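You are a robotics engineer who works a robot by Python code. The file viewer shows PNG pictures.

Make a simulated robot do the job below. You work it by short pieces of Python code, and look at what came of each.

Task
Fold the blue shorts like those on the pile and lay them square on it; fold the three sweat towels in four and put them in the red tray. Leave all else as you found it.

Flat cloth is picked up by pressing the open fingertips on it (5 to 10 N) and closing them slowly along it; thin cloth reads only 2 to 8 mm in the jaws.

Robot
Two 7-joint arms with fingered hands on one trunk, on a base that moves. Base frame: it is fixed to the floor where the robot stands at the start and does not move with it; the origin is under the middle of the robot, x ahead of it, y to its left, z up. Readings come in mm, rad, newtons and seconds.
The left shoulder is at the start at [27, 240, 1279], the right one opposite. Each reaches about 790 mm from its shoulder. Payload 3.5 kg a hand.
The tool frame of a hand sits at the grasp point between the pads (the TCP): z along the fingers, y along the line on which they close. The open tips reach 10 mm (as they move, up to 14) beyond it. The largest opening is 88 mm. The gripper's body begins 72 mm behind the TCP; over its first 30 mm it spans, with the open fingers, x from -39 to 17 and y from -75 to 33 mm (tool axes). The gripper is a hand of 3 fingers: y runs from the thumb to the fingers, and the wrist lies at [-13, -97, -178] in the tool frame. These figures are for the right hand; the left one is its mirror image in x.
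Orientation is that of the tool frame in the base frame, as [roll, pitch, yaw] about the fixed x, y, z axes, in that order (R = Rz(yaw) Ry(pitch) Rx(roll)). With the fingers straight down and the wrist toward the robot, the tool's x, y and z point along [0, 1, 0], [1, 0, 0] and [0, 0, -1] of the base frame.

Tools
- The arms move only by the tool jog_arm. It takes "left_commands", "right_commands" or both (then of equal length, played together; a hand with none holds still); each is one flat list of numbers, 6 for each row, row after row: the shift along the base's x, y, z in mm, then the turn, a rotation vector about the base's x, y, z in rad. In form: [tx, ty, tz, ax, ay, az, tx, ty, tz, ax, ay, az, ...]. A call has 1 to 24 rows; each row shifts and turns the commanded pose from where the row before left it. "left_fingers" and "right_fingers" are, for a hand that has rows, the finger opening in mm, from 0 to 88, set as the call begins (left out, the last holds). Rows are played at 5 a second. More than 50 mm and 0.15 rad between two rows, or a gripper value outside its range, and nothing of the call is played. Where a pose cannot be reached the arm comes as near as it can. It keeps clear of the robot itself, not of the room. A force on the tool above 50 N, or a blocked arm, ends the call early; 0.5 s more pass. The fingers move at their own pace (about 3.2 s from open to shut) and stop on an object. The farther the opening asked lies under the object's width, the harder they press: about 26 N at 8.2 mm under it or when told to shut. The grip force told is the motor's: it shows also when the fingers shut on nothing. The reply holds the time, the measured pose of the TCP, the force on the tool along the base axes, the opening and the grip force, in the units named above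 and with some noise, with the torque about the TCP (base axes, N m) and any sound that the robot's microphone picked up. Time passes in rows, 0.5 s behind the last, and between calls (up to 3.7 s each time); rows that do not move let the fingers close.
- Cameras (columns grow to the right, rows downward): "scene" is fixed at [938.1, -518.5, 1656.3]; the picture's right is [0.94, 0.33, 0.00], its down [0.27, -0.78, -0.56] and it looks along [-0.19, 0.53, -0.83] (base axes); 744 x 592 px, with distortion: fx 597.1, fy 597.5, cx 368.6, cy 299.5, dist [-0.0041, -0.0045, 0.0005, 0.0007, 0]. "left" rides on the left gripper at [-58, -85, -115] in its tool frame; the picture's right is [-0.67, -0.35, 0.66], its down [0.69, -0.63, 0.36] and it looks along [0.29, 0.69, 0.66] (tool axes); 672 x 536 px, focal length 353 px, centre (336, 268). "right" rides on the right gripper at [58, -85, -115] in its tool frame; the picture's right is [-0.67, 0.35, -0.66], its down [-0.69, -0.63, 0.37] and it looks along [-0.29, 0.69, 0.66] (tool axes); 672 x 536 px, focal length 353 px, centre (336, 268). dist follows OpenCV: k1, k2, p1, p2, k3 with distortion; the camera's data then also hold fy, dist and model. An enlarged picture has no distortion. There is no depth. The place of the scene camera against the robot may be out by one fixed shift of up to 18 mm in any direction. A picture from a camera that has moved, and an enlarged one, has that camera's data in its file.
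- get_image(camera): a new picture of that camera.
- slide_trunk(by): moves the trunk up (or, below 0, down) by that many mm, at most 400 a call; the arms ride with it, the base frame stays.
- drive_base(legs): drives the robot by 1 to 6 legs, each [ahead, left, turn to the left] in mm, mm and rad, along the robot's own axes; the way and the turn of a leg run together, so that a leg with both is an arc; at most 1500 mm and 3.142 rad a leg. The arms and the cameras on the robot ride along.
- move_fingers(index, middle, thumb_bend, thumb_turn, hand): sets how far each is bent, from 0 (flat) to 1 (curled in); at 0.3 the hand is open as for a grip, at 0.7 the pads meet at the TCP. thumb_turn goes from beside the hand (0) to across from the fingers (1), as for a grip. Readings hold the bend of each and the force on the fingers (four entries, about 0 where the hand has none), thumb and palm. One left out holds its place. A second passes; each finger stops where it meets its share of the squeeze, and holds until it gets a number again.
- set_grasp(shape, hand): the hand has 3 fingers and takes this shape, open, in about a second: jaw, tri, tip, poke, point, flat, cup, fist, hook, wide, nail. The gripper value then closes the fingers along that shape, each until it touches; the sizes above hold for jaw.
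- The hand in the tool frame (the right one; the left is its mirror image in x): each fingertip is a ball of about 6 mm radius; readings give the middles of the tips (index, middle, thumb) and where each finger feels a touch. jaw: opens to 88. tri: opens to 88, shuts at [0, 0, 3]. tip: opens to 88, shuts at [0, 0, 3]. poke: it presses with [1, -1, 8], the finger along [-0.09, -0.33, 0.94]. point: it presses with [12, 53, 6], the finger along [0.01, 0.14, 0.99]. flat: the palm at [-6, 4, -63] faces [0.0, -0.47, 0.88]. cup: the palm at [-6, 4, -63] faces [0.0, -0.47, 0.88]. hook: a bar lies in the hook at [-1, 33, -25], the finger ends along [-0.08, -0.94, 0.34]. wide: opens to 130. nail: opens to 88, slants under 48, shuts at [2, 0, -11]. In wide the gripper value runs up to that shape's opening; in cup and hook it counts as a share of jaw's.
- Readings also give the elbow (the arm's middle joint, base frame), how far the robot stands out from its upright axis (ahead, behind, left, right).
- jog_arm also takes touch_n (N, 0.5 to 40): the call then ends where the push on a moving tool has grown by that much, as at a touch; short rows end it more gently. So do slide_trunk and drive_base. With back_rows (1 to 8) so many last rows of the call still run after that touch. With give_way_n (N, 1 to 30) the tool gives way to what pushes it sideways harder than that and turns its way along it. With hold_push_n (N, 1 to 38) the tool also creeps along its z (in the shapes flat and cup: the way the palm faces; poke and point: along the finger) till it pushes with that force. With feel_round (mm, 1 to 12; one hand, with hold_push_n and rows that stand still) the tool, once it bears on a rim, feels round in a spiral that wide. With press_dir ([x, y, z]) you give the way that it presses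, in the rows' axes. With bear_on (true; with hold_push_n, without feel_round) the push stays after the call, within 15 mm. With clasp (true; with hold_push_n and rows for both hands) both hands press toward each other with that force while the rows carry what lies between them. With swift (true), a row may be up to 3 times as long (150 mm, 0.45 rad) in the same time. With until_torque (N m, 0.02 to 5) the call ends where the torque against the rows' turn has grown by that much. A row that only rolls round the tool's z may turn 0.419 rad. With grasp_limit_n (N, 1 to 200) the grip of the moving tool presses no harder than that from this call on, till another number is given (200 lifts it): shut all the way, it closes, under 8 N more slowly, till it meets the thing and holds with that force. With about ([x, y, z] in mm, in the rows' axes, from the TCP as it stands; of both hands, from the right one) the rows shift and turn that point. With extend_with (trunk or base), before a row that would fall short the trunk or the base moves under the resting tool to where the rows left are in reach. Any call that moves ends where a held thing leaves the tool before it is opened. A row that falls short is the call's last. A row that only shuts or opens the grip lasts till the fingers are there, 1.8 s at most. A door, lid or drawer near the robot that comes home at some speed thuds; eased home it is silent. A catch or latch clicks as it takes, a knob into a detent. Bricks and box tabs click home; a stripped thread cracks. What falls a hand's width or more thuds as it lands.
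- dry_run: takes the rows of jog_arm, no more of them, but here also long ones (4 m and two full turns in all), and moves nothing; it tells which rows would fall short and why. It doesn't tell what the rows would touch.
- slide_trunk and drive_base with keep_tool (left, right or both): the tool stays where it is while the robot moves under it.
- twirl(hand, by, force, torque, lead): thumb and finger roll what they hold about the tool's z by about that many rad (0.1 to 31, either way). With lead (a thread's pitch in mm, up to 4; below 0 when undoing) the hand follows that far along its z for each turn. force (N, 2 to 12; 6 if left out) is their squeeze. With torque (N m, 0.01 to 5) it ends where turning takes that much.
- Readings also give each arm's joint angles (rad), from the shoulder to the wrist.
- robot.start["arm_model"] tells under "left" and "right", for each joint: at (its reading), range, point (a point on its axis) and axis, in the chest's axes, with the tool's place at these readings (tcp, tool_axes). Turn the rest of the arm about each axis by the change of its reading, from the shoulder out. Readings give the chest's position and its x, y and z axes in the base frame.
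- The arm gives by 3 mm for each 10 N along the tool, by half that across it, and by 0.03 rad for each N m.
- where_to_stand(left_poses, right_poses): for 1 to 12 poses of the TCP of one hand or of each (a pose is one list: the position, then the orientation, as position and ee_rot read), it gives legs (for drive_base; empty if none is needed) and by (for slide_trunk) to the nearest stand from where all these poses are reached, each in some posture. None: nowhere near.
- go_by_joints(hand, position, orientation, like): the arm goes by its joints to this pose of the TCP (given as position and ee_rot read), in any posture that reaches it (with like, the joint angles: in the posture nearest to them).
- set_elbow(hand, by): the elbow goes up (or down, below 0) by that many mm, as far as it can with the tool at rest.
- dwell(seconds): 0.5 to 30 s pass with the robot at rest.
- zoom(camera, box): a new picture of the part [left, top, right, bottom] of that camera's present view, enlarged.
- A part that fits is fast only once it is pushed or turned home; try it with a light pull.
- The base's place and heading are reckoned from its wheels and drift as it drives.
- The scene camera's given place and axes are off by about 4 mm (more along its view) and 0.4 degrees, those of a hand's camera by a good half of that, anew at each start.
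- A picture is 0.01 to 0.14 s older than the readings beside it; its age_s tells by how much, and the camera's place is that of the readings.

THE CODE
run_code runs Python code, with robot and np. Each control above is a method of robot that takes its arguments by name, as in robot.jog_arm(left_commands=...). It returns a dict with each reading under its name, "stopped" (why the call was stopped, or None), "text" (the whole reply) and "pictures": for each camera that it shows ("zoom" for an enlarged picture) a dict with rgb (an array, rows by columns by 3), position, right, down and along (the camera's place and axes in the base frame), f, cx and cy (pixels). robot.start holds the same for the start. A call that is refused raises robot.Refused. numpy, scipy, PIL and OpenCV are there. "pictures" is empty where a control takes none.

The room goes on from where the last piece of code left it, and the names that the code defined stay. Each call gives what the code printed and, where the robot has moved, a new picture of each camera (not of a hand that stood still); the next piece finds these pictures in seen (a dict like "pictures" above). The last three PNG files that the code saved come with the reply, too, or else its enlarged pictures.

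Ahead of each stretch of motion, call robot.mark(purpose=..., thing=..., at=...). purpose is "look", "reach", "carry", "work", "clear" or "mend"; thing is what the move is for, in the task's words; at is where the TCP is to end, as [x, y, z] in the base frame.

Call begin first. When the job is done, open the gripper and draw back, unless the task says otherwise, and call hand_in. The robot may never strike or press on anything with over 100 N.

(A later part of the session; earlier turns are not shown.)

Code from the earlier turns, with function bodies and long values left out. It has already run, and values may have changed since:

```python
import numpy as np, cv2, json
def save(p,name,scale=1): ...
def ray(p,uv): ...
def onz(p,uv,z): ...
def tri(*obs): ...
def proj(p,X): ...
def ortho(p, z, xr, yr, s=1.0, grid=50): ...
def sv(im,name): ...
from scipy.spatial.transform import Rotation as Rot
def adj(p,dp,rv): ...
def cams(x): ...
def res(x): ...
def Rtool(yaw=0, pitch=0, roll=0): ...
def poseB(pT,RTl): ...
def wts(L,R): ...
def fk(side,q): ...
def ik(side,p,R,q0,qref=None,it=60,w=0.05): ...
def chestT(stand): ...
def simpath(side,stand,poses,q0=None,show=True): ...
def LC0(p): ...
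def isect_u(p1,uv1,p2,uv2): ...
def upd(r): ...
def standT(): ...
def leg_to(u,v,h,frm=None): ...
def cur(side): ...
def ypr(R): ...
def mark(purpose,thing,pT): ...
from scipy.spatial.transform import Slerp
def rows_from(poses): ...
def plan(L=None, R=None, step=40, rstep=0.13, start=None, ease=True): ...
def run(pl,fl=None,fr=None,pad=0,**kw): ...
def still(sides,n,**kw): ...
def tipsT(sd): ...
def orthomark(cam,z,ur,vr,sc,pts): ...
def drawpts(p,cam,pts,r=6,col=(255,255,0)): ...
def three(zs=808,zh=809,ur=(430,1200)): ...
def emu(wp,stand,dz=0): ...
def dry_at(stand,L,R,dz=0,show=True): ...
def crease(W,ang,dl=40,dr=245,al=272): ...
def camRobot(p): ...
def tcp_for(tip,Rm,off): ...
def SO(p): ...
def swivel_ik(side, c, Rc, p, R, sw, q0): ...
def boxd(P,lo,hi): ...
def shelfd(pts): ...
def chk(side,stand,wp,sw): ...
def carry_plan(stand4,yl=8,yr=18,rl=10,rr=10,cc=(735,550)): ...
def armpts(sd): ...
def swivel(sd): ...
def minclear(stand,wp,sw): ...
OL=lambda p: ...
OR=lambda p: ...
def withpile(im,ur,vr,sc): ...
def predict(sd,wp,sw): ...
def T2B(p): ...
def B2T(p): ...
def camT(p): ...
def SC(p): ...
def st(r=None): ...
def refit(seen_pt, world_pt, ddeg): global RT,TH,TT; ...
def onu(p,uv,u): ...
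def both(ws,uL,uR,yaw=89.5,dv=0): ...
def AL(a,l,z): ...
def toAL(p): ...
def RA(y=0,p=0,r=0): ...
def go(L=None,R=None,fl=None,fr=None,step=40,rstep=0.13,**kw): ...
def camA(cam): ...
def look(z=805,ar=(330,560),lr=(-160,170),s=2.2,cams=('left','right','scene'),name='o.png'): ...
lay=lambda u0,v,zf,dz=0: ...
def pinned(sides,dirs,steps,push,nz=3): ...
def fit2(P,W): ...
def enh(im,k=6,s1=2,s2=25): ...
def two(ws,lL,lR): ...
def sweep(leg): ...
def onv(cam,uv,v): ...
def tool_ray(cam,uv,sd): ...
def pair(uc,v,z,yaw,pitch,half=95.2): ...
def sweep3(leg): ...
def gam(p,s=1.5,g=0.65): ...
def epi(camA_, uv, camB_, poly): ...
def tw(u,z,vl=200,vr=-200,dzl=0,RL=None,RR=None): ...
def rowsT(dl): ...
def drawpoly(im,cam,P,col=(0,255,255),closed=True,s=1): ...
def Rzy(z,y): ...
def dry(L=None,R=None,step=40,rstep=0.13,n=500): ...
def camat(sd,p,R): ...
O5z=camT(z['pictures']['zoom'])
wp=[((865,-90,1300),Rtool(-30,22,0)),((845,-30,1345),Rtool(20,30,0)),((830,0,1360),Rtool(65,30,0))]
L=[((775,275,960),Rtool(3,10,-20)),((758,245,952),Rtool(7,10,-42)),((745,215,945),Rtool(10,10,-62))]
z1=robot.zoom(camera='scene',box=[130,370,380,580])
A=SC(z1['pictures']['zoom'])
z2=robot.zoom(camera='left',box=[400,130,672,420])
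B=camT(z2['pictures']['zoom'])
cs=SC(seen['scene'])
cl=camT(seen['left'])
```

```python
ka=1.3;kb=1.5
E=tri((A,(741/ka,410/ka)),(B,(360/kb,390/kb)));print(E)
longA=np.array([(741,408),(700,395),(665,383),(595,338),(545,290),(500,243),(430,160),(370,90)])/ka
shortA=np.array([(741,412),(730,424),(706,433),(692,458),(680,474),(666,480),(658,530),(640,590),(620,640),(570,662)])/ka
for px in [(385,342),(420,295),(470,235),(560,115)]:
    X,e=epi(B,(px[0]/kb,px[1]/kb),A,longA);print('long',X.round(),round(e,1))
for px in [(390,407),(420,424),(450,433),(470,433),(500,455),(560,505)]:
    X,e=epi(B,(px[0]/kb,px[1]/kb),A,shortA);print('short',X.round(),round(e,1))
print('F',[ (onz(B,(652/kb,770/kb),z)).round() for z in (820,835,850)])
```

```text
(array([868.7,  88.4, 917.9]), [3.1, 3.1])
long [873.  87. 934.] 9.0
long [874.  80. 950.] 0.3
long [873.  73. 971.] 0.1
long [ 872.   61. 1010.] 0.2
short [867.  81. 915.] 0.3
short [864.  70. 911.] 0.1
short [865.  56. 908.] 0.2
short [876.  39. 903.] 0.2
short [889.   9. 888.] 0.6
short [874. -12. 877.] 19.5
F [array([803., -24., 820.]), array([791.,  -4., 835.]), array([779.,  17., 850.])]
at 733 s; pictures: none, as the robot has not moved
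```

```python
RL=Rtool(0,0,-75);GL=np.array([871,62,931.])
mark('reach','orange sweat towel',GL)
r=go(L=[((835,175,958),Rtool(3,3,-71)),(GL-62*RL[:,2],RL)],step=30)
z1=robot.zoom(camera='scene',box=[230,390,430,550]);A=SC(z1['pictures']['zoom']);sv(gam(z1['pictures']['zoom'],1.3,0.8),'a.png')
z2=robot.zoom(camera='left',box=[290,200,540,420]);B=camT(z2['pictures']['zoom']);sv(gam(z2['pictures']['zoom'],1.5,0.7),'b.png')
```

```text
stopped: None t 735.9
stand [321.5  60.8  -3.4] chest z 1212.4
left [870.4 122.2 947.4] [ -0.    0.2 -75.3] F [0.2 0.  1.8] gap 42.6 grip 0.0 elb [ 530.  453. 1000.] q [ 0.5   0.68 -0.57  1.58  1.76 -0.39  0.6 ]
right [ 8.2960e+02 -1.0000e-01  1.3601e+03] [64.8 29.8  0. ] F [-0.4 -0.4  0.9] gap 0.0 grip 25.9 elb [ 664. -183. 1200.] q [ 1.48  0.24  0.21  1.5   1.9  -2.25  0.6 ]
at 737 s; pictures: scene, left, a.png, b.png
```

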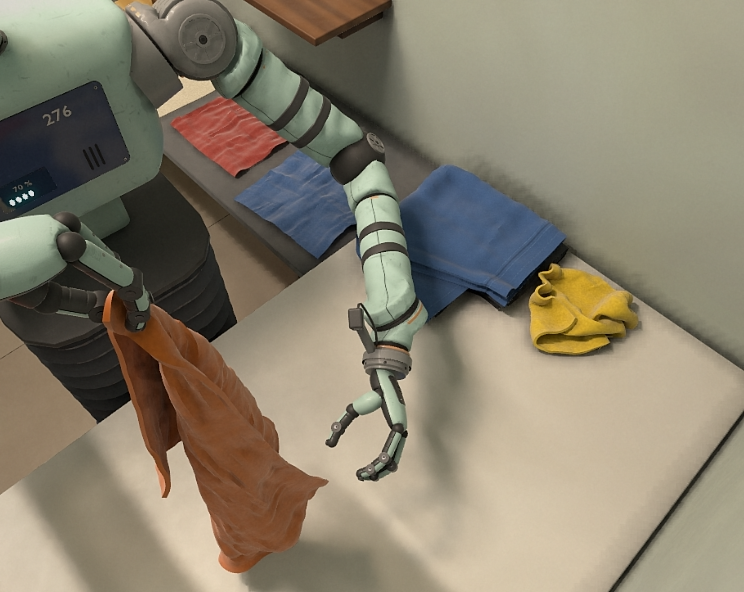

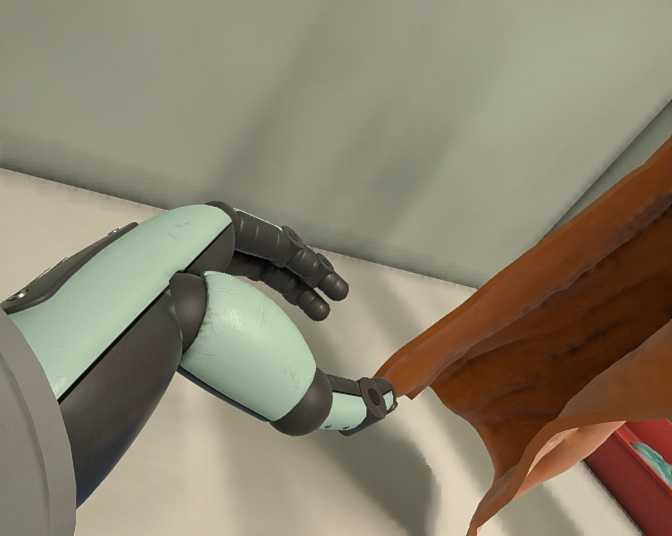

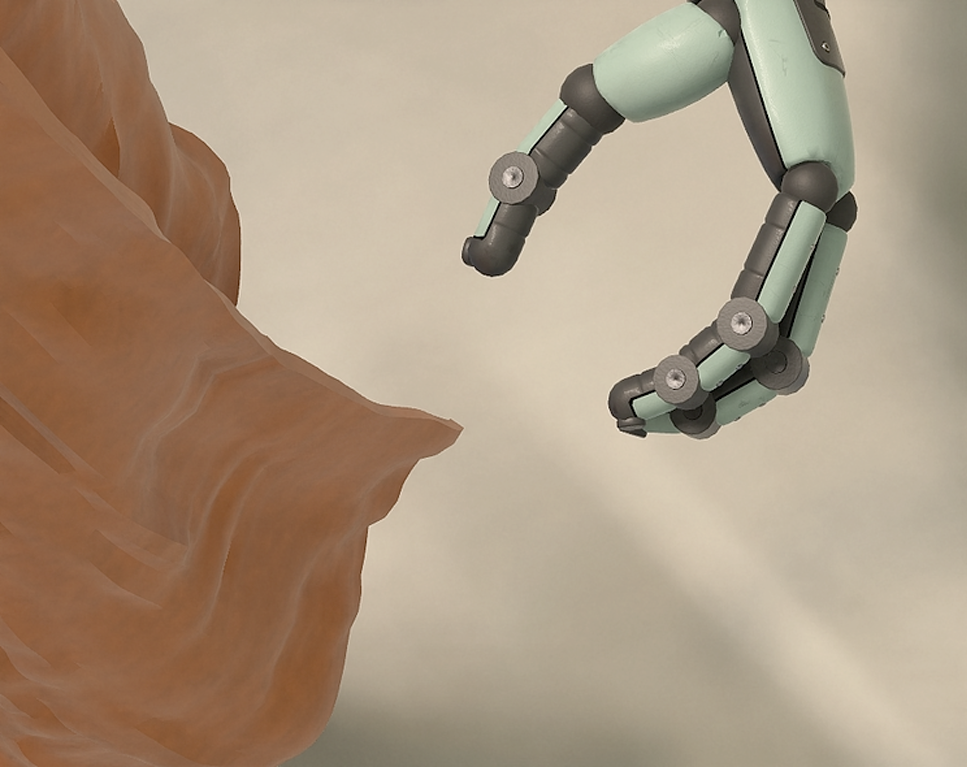

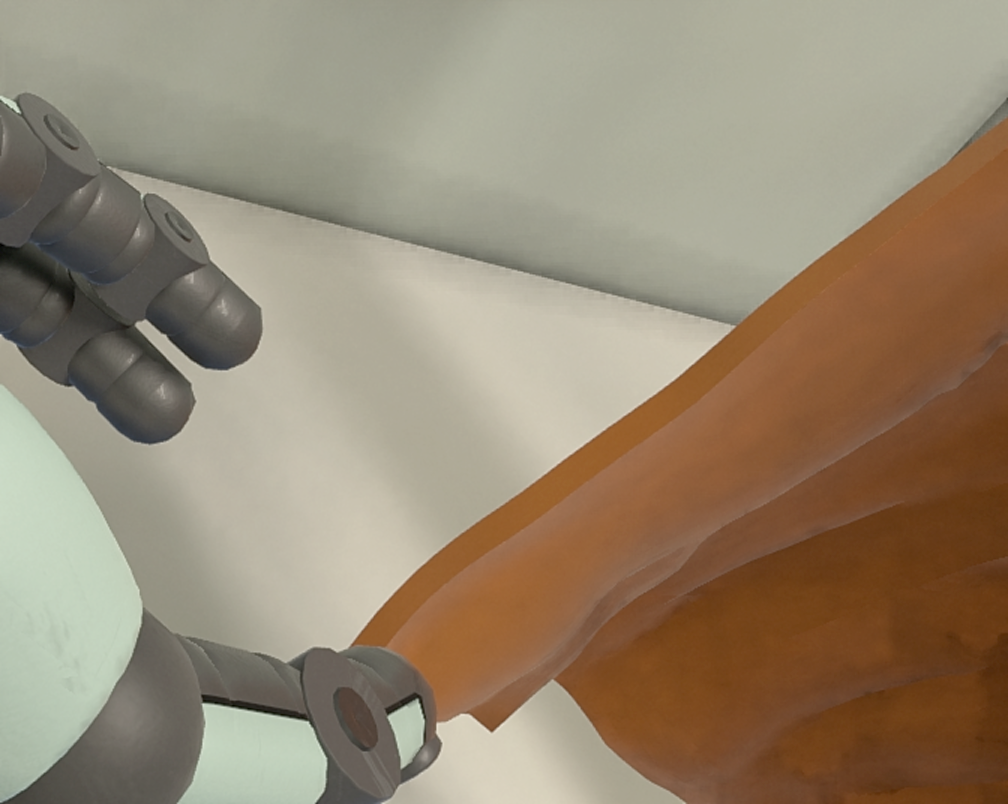

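```python
longA=np.array([(460,424),(420,411),(375,402),(330,378),(270,345),(235,310),(160,230),(100,175)])/ka
shortA=np.array([(462,428),(445,450),(420,460),(403,487),(395,508),(368,525),(362,580),(345,660)])/ka
for px in [(375,635),(430,575),(560,482),(700,385)]:
    X,e=epi(B,(px[0]/kb,px[1]/kb),A,longA);print('long',X.round(),round(e,1))
for px in [(440,722),(470,715),(495,730),(600,740),(680,800)]:
    X,e=epi(B,(px[0]/kb,px[1]/kb),A,shortA);print('short',X.round(),round(e,1))
T=tipsT('left');print(T.round(),(proj(A,T)*ka).round())
print([onz(A,(461/ka,426/ka),z).round() for z in (912,918,924)])
```

```text
long [867.  90. 924.] 10.6
long [869.  87. 935.] 4.9
long [868.  80. 955.] 0.3
long [867.  72. 976.] 0.2
short [862.  70. 910.] 0.1
short [877.  35. 888.] 0.0
short [863.  55. 907.] 2.3
short [853.  48. 918.] 41.9
short [841.  43. 921.] 81.1
[[896. 118. 952.]
 [897. 122. 937.]
 [843. 120. 948.]] [[626. 397.]
 [640. 409.]
 [493. 251.]]
[array([862.,  90., 912.]), array([863.,  89., 918.]), array([865.,  88., 924.])]
at 737 s; pictures: none, as the robot has not moved
```

```python
GL=np.array([866,64,932.])
mark('reach','orange sweat towel',GL)
r=go(L=[(GL,RL)],step=20)
r=still(['left'],9,left_fingers=0,grasp_limit_n=200);st(r)
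z1=robot.zoom(camera='scene',box=[230,390,430,550]);A=SC(z1['pictures']['zoom']);sv(gam(z1['pictures']['zoom'],1.3,0.8),'a.png')
z2=robot.zoom(camera='left',box=[260,240,480,420]);B=camT(z2['pictures']['zoom']);sv(gam(z2['pictures']['zoom'],1.3,0.7),'b.png')
```

```text
stopped: None t 738.5
stand [321.5  60.8  -3.4] chest z 1212.4
left [866.7  63.7 931.1] [ -0.   -0.2 -75. ] F [-0.1 -0.5  1.6] gap 42.6 grip 0.1 elb [545. 420. 991.] q [ 0.56  0.57 -0.68  1.54  1.45 -0.29  0.83]
right [ 8.2990e+02 -7.0000e-01  1.3599e+03] [64.8 29.8  0. ] F [-0.5 -0.4  0.7] gap 0.0 grip 25.6 elb [ 664. -183. 1200.] q [ 1.48  0.24  0.21  1.5   1.9  -2.25  0.6 ]
stopped: None t 742.9
stand [321.5  60.8  -3.4] chest z 1212.4
left [866.8  64.  931.1] [  0.1  -0.2 -75. ] F [ 0.  -0.5  1.6] gap 0.0 grip 25.7 elb [546. 420. 991.] q [ 0.56  0.57 -0.68  1.54  1.45 -0.29  0.83]
right [ 8.3000e+02 -6.0000e-01  1.3599e+03] [64.8 29.8  0. ] F [-0.4 -0.3  0.6] gap 0.0 grip 25.8 elb [ 664. -183. 1200.] q [ 1.48  0.24  0.21  1.5   1.9  -2.25  0.6 ]
at 743 s; pictures: scene, left, a.png, b.png
```

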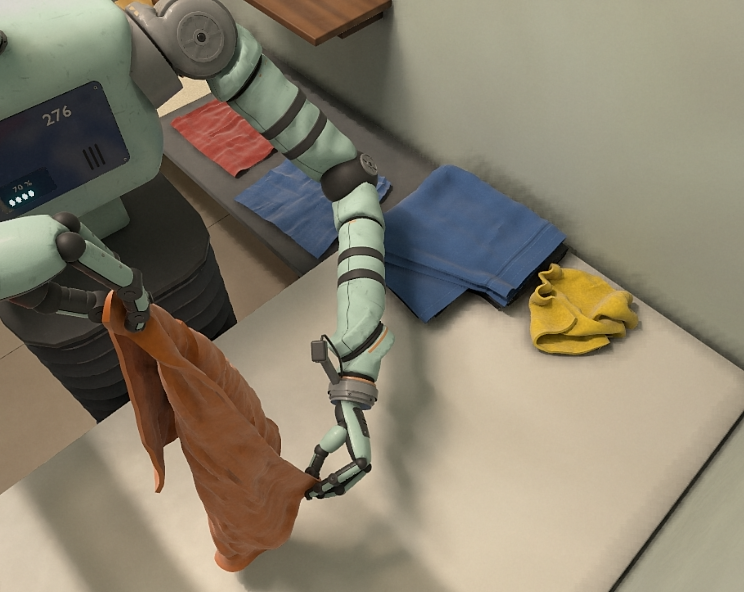

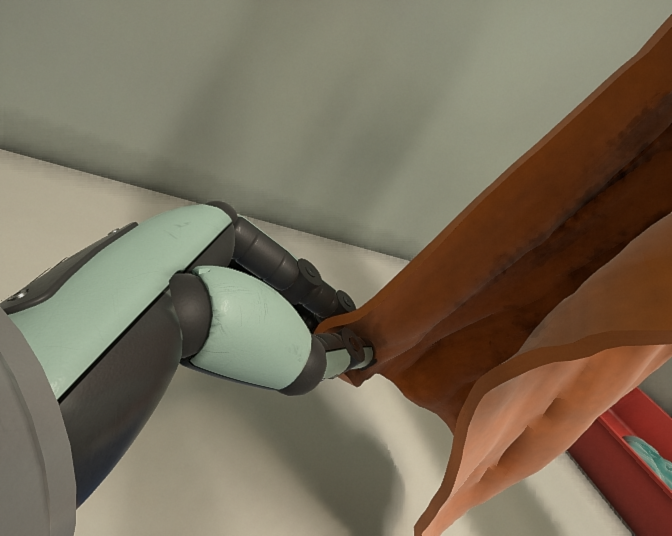

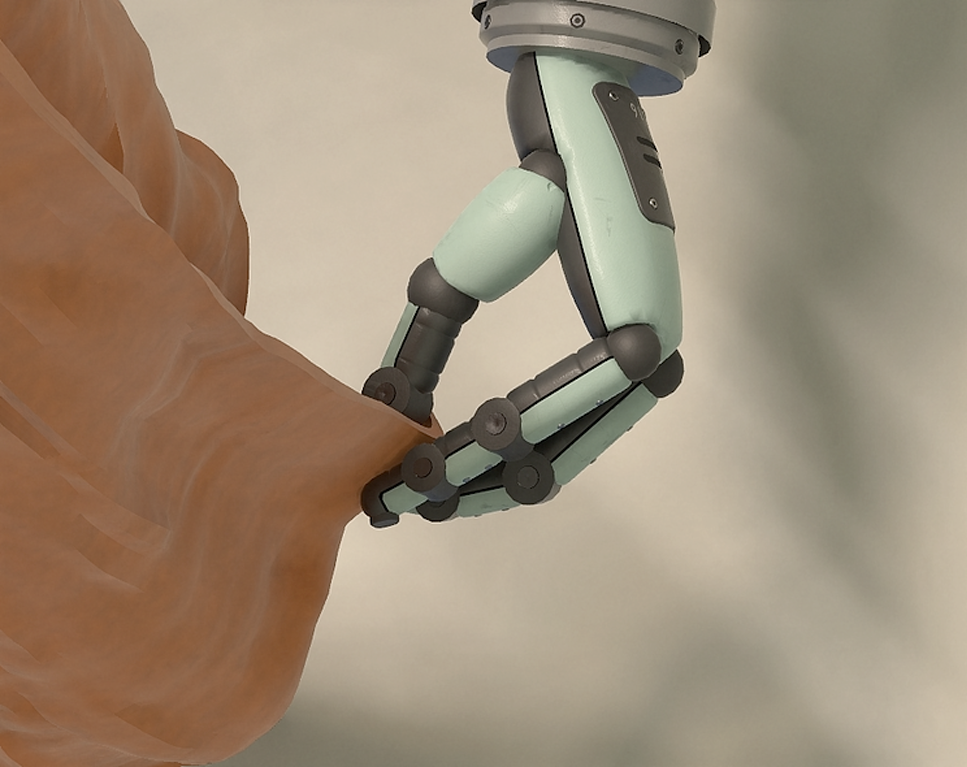

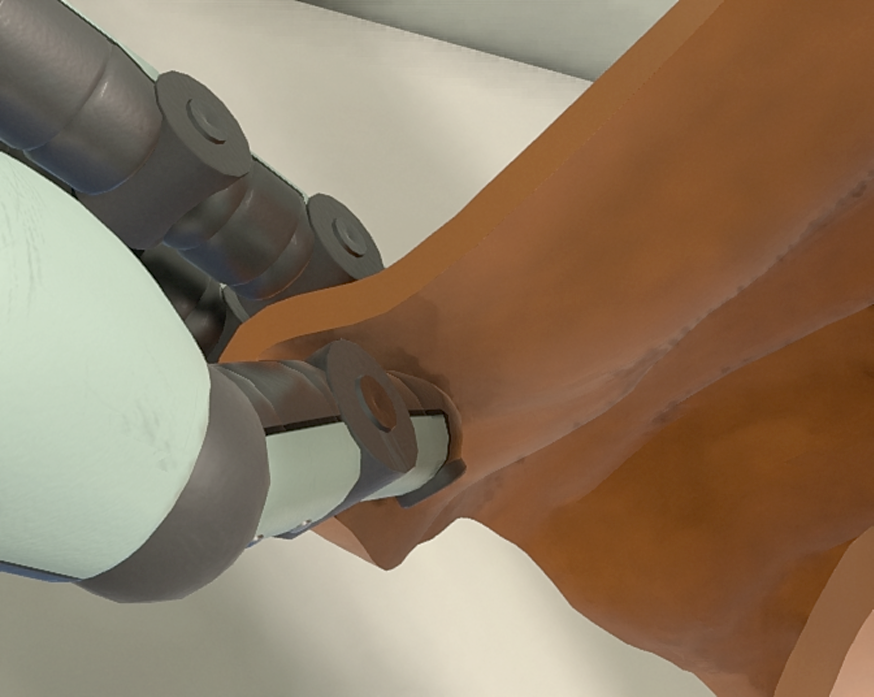

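```python
pL0,RL0=cur('left');pR0,RR0=cur('right')
RLh=Rtool(-15,0,-20);RRh=Rtool(82,30)
def arcs(pL0,RL0,pR0,RR0,pL1,RL1,pR1,RR1,fr=(0.25,0.5,0.75,1.0),slack=25):
    m0=(pL0+pR0)/2;m1=(pL1+pR1)/2;d0=pL0-pR0;d1=pL1-pR1;l0=np.linalg.norm(d0);l1=np.linalg.norm(d1)
    ax=np.cross(d0,d1);an=np.arctan2(np.linalg.norm(ax),d0@d1);ax/=np.linalg.norm(ax);L=[];R=[]
    for f in fr:
        d=Rot.from_rotvec(ax*an*f).apply(d0/l0)*(l0+(l1-l0)*f-slack*np.sin(np.pi*f));m=m0+(m1-m0)*f
        L.append((m+d/2,Slerp([0,1],Rot.from_matrix([RL0,RL1]))(f).as_matrix()));R.append((m-d/2,Slerp([0,1],Rot.from_matrix([RR0,RR1]))(f).as_matrix()))
    return L,R
L,R=arcs(pL0,RL0,pR0,RR0,np.array([840,228,1150.]),RLh,np.array([840,-192,1150.]),RRh)
print([l[0].round() for l in L],[l[0].round() for l in R])
dry(L=L,R=R,step=30)
```

```text
[array([862., 128., 966.]), array([ 855.,  177., 1017.]), array([ 848.,  212., 1078.]), array([ 840.,  228., 1150.])] [array([ 831.,  -72., 1327.]), array([ 833., -128., 1279.]), array([ 836., -169., 1219.]), array([ 840., -192., 1150.])]
11 every row is in reach
left fingertips at the last pose, as now bent (base frame): [[841.0, -203.0, 1149.0], [846.0, -189.0, 1145.0], [836.0, -192.0, 1148.0]]
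right fingertips at the last pose, as now bent (base frame): [[653.0, -564.0, 1148.0], [661.0, -577.0, 1146.0], [651.0, -574.0, 1144.0]]
at 743 s; pictures: scene
```

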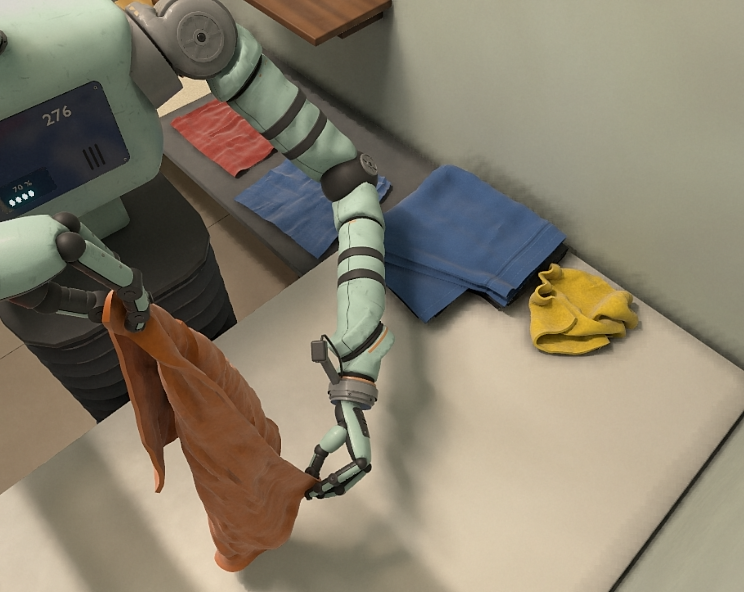

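```python
for k,dz in enumerate((15,22,15,0)):
    L[k]=(L[k][0]+[0,0,dz],L[k][1]);R[k]=(R[k][0]+[0,0,dz],R[k][1])
mark('work','orange sweat towel',L[-1][0])
r=go(L=L,R=R,step=26)
```

```text
stopped: None t 746.3
stand [321.5  60.8  -3.4] chest z 1212.6
left [ 839.9  227.7 1150.4] [-15.    0.  -19.7] F [-0.9 -2.2 -0.4] gap 0.0 grip 26.3 elb [ 581.  529. 1230.] q [ 1.17  1.28 -0.7   1.91  1.88 -1.38  1.22]
right [ 839.5 -191.8 1149.6] [82.1 30.1  0. ] F [0.1 1.2 2.4] gap 0.0 grip 26.0 elb [ 599. -310. 1089.] q [ 0.97  0.54  0.27  1.29  2.5  -2.4   0.  ]
at 747 s; pictures: scene, right, left
```

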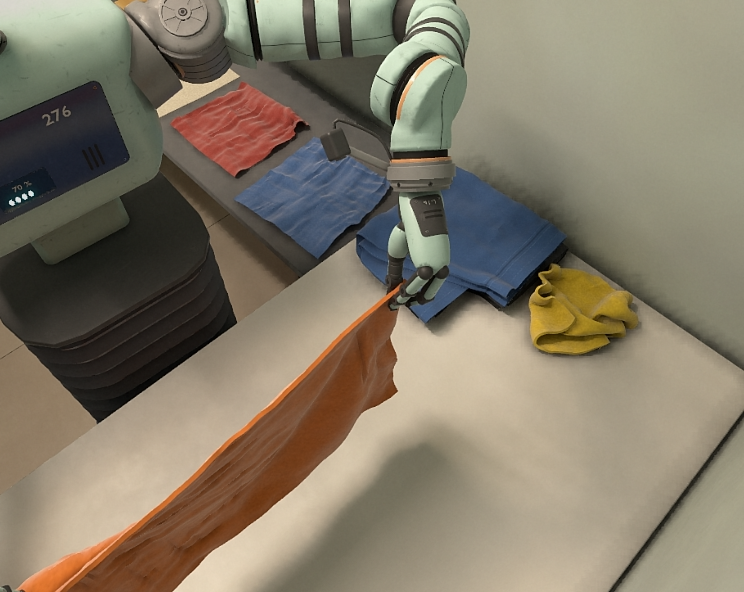

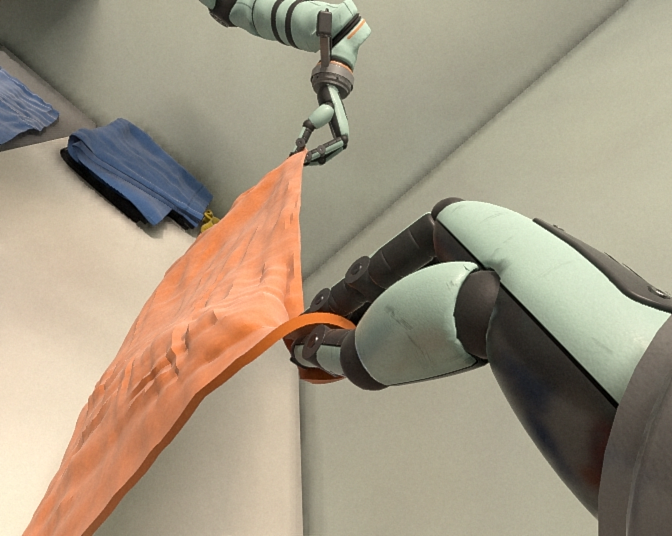

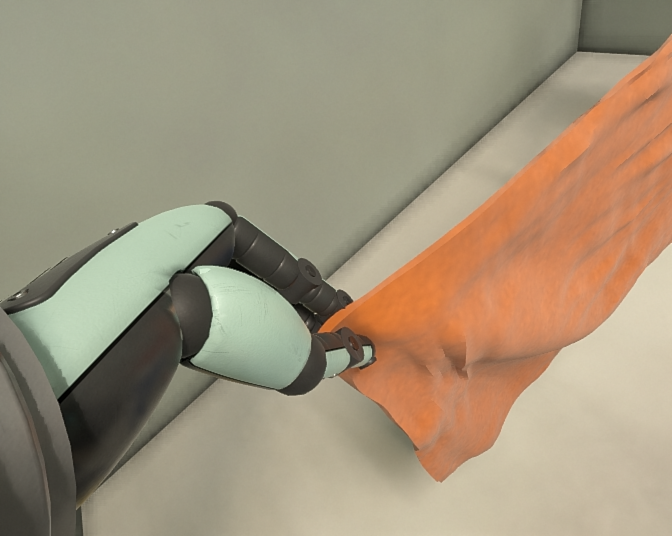

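```python
cs=SC(seen['scene']);cl=camT(seen['left']);cr=camT(seen['right'])
print('F',tri((cs,(397,391)),(cl,(440,482))))
botS=np.array([(397,391),(380,404),(360,412),(345,440),(300,480),(250,522),(215,550),(180,591)])
for px in [(490,445),(515,402),(558,352),(610,315),(650,258)]:
    X,e=epi(cl,px,cs,botS);print(px,X.round(),round(e,1))
for px in [(200,235),(165,272),(130,330),(95,388),(60,460),(28,530)]:
    o,d=ray(cr,px);ts=np.arange(100,800,1.);q=proj(cs,o+ts[:,None]*d)
    P=np.vstack([np.linspace(botS[i],botS[i+1],60) for i in range(len(botS)-1)]);D=np.linalg.norm(q[:,None]-P[None],axis=2);i=np.unravel_index(D.argmin(),D.shape)[0];print('r',px,(o+ts[i]*d).round(),D.min().round(1))
```

```text
F (array([829.9, 251.9, 887. ]), [0.7, 0.7])
(490, 445) [819. 194. 890.] 0.1
(515, 402) [830. 144. 878.] 0.1
(558, 352) [832.  76. 882.] 0.1
(610, 315) [823.   1. 863.] 0.1
(650, 258) [827. -67. 887.] 0.9
r (200, 235) [820. 242. 949.] 22.5
r (165, 272) [821. 229. 865.] 0.1
r (130, 330) [825.  79. 862.] 0.2
r (95, 388) [825. -28. 873.] 0.1
r (60, 460) [ 832. -105.  879.] 0.2
r (28, 530) [ 846. -137.  843.] 22.5
at 747 s; pictures: none, as the robot has not moved
```

```python
vl,vr=228,-192
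W=[tw(u,z,vl,vr) for u,z in [(848,1110),(830,1078),(790,1050),(745,1018),(705,985),(676,956)]]
mark('work','orange sweat towel',W[-1][0][0])
r=go(L=[w[0] for w in W],R=[w[1] for w in W],step=20)
g=robot.get_image(camera='scene')['pictures']['scene'];sv(ortho(SC(g),806,(560,920),(-300,330),1.6),'a.png')
```

```text
stopped: None t 751.6
stand [321.5  60.8  -3.4] chest z 1212.2
left [675.7 227.7 956.7] [-15.1   0.3 -20.1] F [ 0.9 -1.6 -1.2] gap 0.0 grip 26.2 elb [ 475.  581. 1157.] q [ 0.43  1.4  -0.7   2.5   1.01 -1.02  1.53]
right [ 676.3 -192.   956.5] [81.9 30.1  0. ] F [-0.5  1.6  2.2] gap 0.0 grip 26.2 elb [ 414. -295.  939.] q [ 0.23  0.36  0.36  1.87  2.48 -2.35 -0.22]
at 752 s; pictures: scene, right, left, a.png
```

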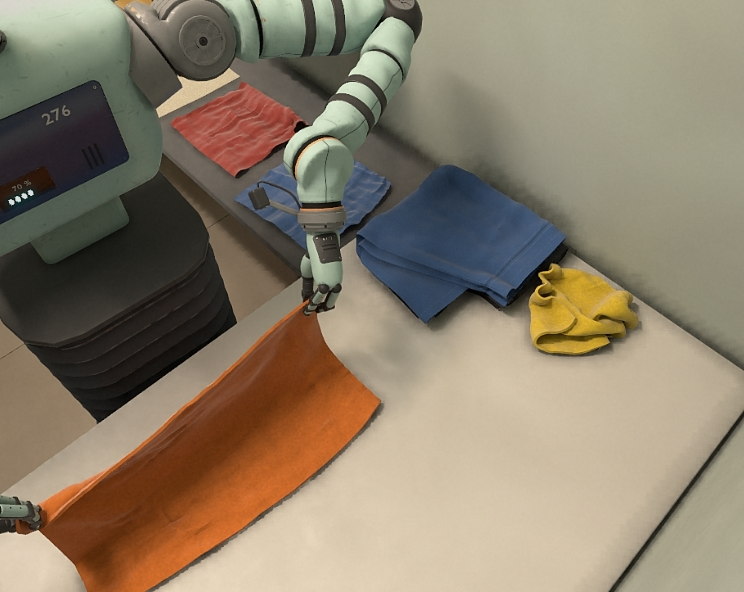

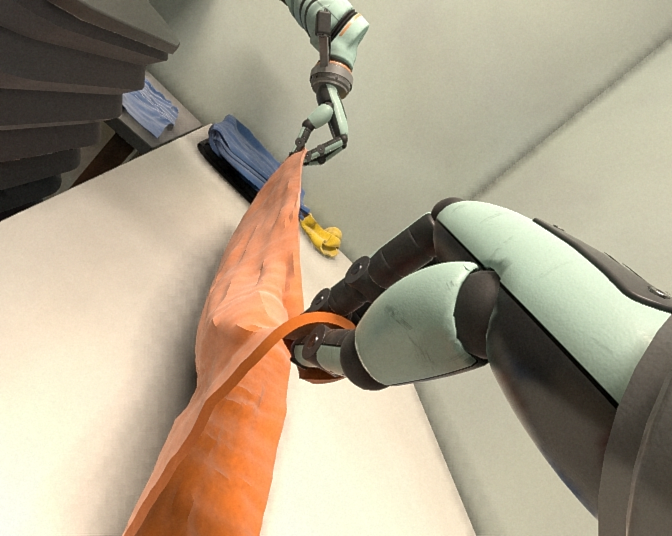

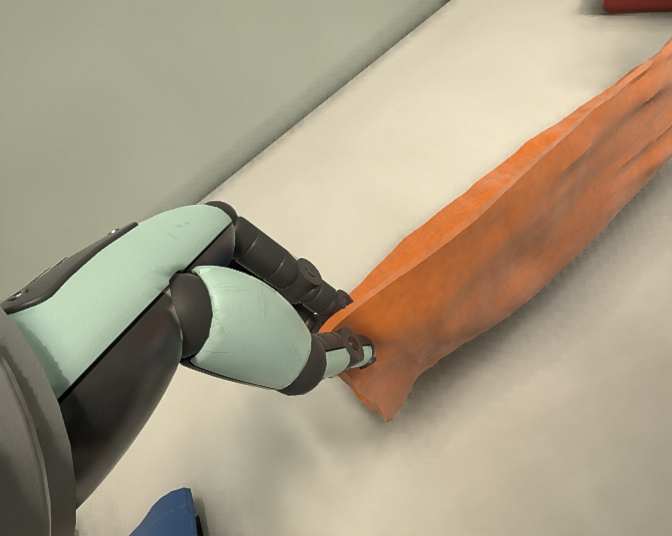

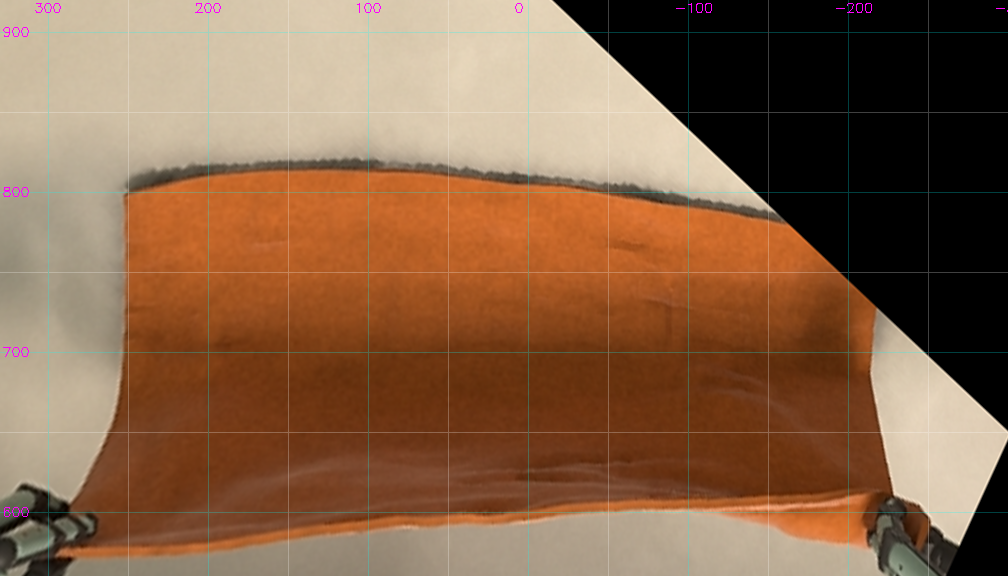

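```python
L=[((716,230,930),Rtool(-15,-8,-20)),((748,231,890),Rtool(-15,-20,-20)),((767,232,850),Rtool(-15,-31,-20)),((774,232,824),Rtool(-15,-36,-20))]
R=[((704,-195,930),RRh),((728,-198,890),RRh),((743,-199,850),RRh),((749,-199,824),RRh)]
mark('work','orange sweat towel',L[-1][0])
r=go(L=L,R=R,step=18)
g=robot.get_image(camera='scene')['pictures']['scene'];sv(ortho(SC(g),810,(560,920),(-300,330),1.6),'a.png')
```

```text
stopped: None t 754.5
stand [321.5  60.8  -3.4] chest z 1212.8
left [773.4 231.5 825.1] [-15.3 -36.3 -20.3] F [ 0.5 -2.4  3.8] gap 0.0 grip 26.0 elb [ 596.  476. 1093.] q [ 0.87  0.9  -1.05  1.5   1.8  -1.37  1.05]
right [ 748.1 -198.9  823.2] [82.1 29.8  0.2] F [-0.7  2.8  2.5] gap 0.0 grip 26.2 elb [ 473. -256.  946.] q [ 0.42  0.23  0.43  1.22  2.1  -2.33 -0.77]
at 755 s; pictures: scene, right, left, a.png
```

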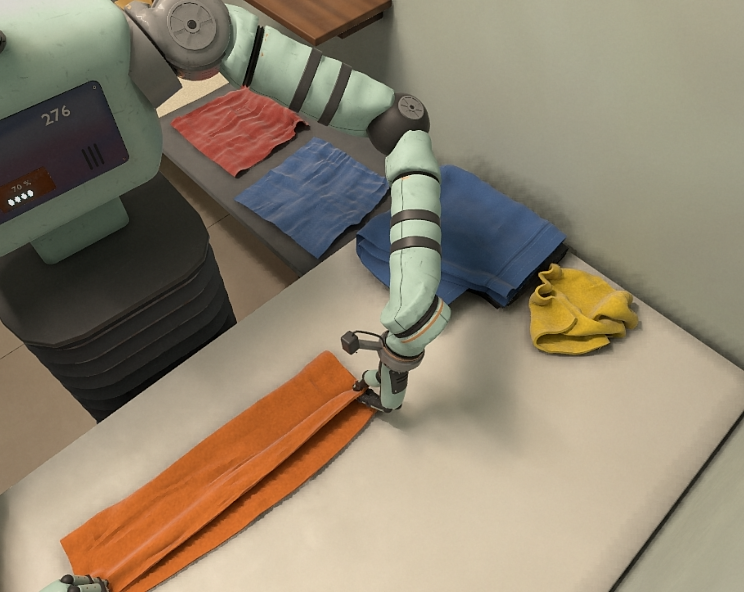

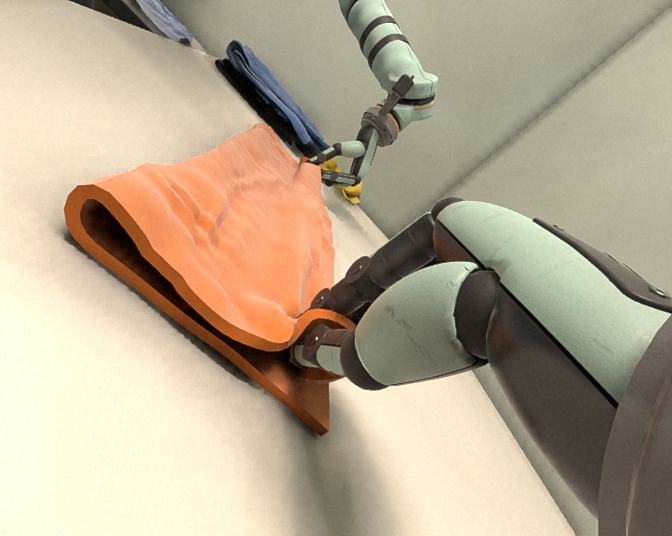

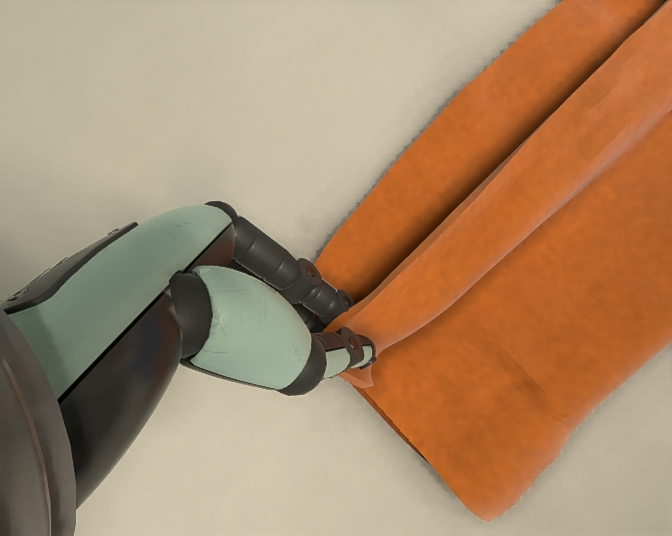

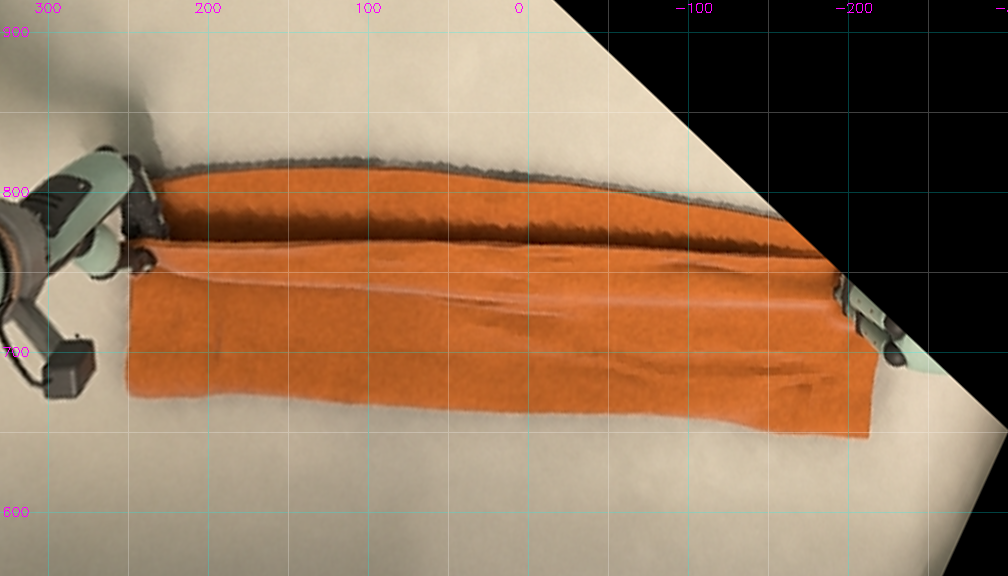

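```python
pL,RL=cur('left');pR,RR=cur('right')
mark('clear','orange sweat towel',(800,300,900))
r=upd(robot.jog_arm(left_commands=rowsT([[1,0,1.5,0,0,0]]*5),right_commands=rowsT([[1,-1,1.5,0,0,0]]*5),left_fingers=32,right_fingers=34))
L=[(pL+[14,24,9],RL),(pL+[22,52,18],RL),(pL+[28,75,80],Rtool(-10,-20,-12))]
R=[(pR+[8,-20,13],RR),(pR+[10,-36,36],Rtool(82,26)),(pR+[5,-50,100],Rtool(70,15))]
r=go(L=L,R=R,step=18)
g=robot.get_image(camera='scene')['pictures']['scene'];sv(ortho(SC(g),810,(560,920),(-300,330),1.6),'a.png')
```

```text
stopped: None t 758.6
stand [321.5  60.8  -3.4] chest z 1212.8
left [800.7 306.4 905.3] [ -9.6 -20.1 -12. ] F [-0.   0.3  0.5] gap 33.3 grip 0.0 elb [ 555.  538. 1151.] q [ 0.82  1.21 -0.92  1.79  1.64 -1.27  1.08]
right [ 753.1 -248.7  923.4] [70.3 14.9 -0.1] F [-0.6  0.4  0.7] gap 34.5 grip 0.1 elb [ 461. -308.  962.] q [ 0.39  0.42  0.34  1.64  2.07 -2.26 -0.31]
at 759 s; pictures: scene, right, left, a.png
```

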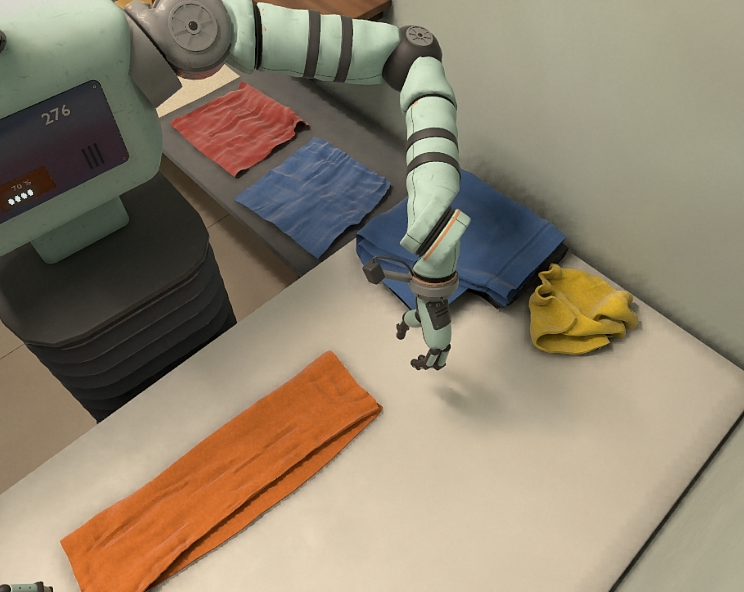

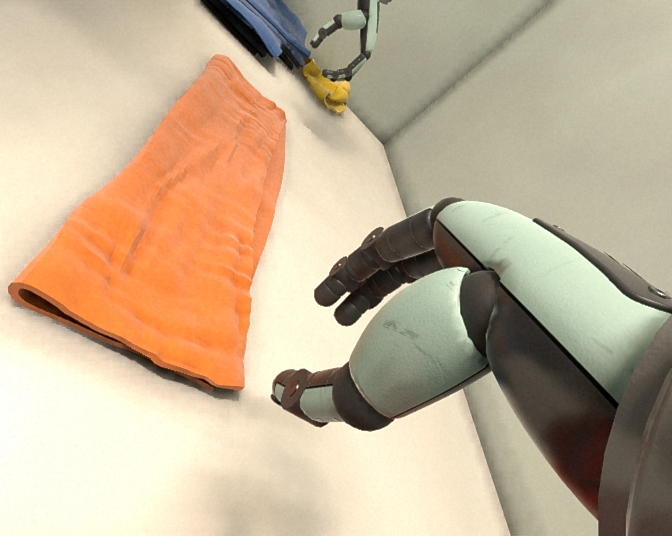

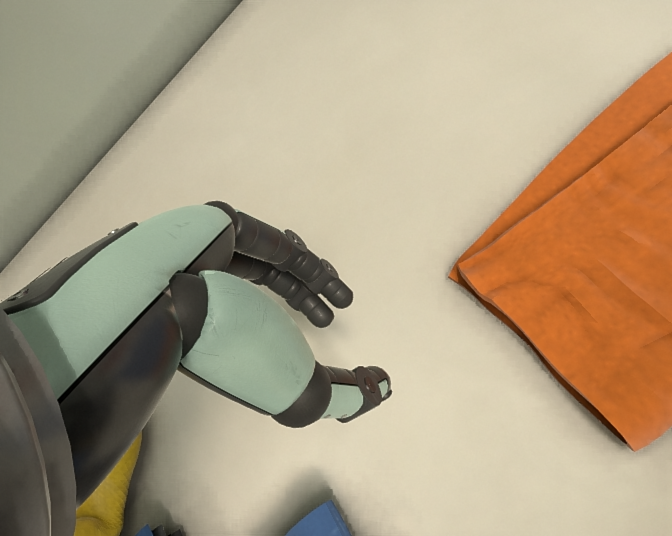

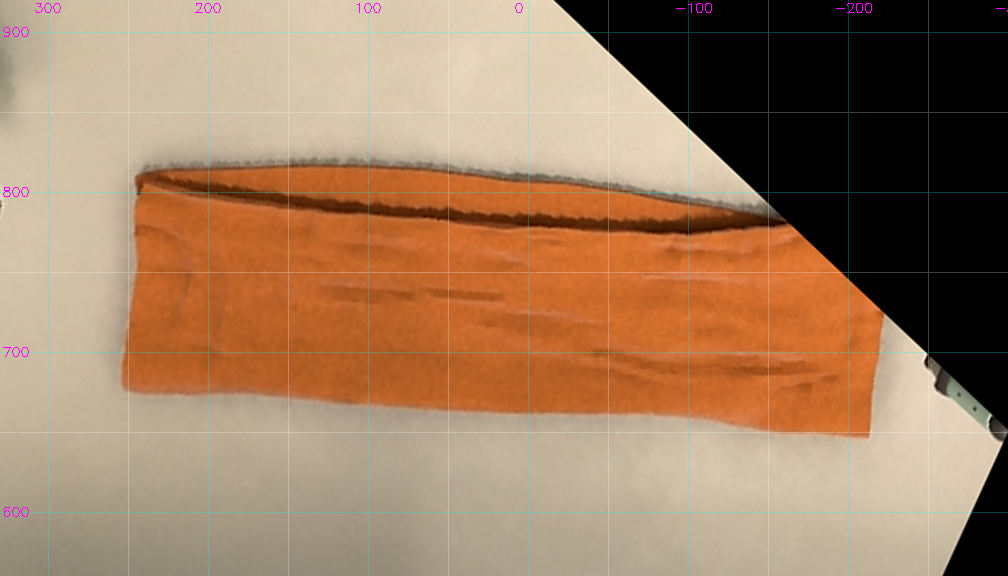

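```python
mark('mend','teal sweat towel',(640,-480,940))
r=go(R=[((720,-330,965),Rtool(45,0)),((630,-460,955),Rtool(0,-20))],step=32,fr=48)
g=robot.get_image(camera='right')['pictures']['right'];T1=camT(g);sv(ortho(T1,820,(540,880),(-570,-310),2.6),'a.png')
```

```text
stopped: None t 761.5
stand [321.5  60.8  -3.4] chest z 1212.5
left [800.7 306.2 905.4] [ -9.6 -20.3 -12. ] F [-0.1 -0.5 -0.5] gap 33.3 grip 0.0 elb [ 555.  538. 1150.] q [ 0.83  1.21 -0.92  1.79  1.65 -1.27  1.08]
right [ 629.7 -460.7  954.6] [  0.1 -19.9   0. ] F [0.5 1.5 0.4] gap 46.4 grip 0.0 elb [ 346. -421. 1028.] q [ 0.02  0.88  0.5   1.88  1.79 -2.26  0.71]
at 761 s; pictures: scene, right, a.png
```

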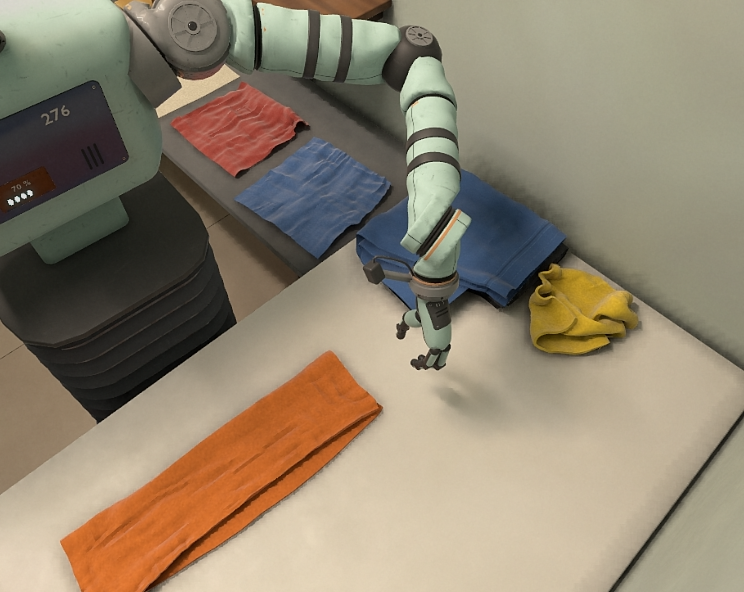

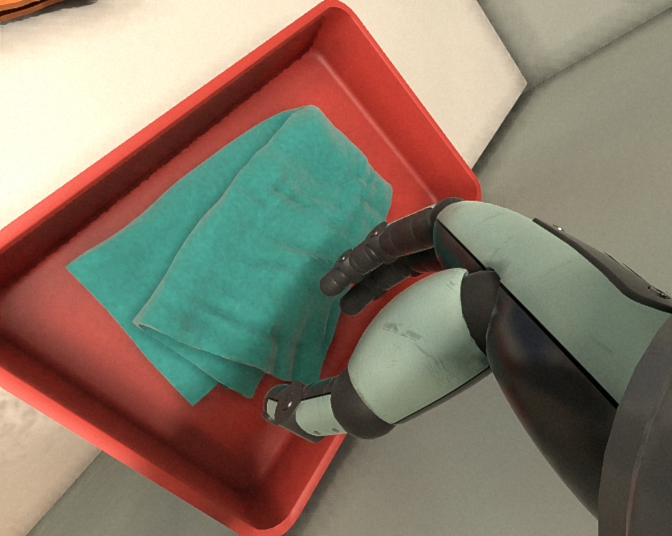

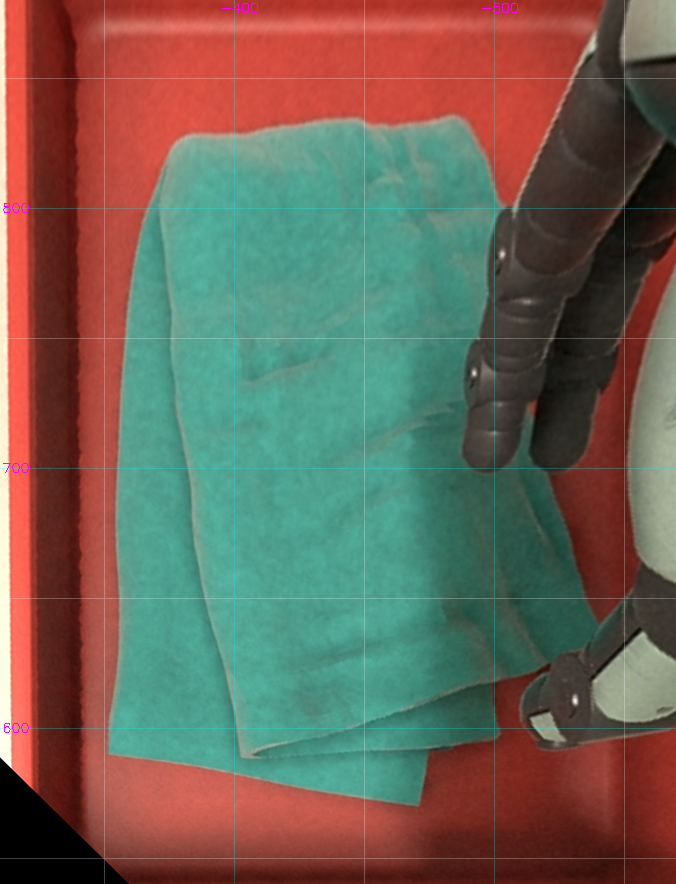

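```python
z=robot.zoom(camera='right',box=[50,220,320,430]);T1z=camT(z['pictures']['zoom']);sv(gam(z['pictures']['zoom'],1.5,1.0),'a.png')
k=1.3
print('crease corner',tri((T1,(135,323)),(O5z,(497/k,579/k))))
print('low right',tri((T1,(193,405)),(O5z,(551/k,494/k))))
print('inner right',tri((T1,(251,398)),(O5z,(548/k,405/k))))
edge=np.array([(497,579),(440,538),(385,505),(350,465),(325,432),(290,402),(257,368)])/k
for px in [(150,297),(170,262),(190,230),(215,203),(245,163)]:
    X,e=epi(T1,px,O5z,edge);print(px,X.round(),round(e,1))
print(T1['position'],O5z['position'])
```

```text
crease corner (array([ 588.8, -404.5,  822.1]), [0.6, 0.6])
low right (array([ 569.2, -474. ,  805.4]), [0.9, 0.9])
inner right (array([ 597. , -505.1,  810.7]), [0.5, 0.5])
(150, 297) [ 607. -400.  821.] 0.2
(170, 262) [ 634. -392.  821.] 0.3
(190, 230) [ 661. -385.  819.] 0.1
(215, 203) [ 689. -383.  821.] 0.2
(245, 163) [ 729. -377.  825.] 0.2
[ 588.25424063 -402.72761308 1091.9       ] [ 910.48055483  -40.31450289 1323.1       ]
at 761 s; pictures: a.png
```

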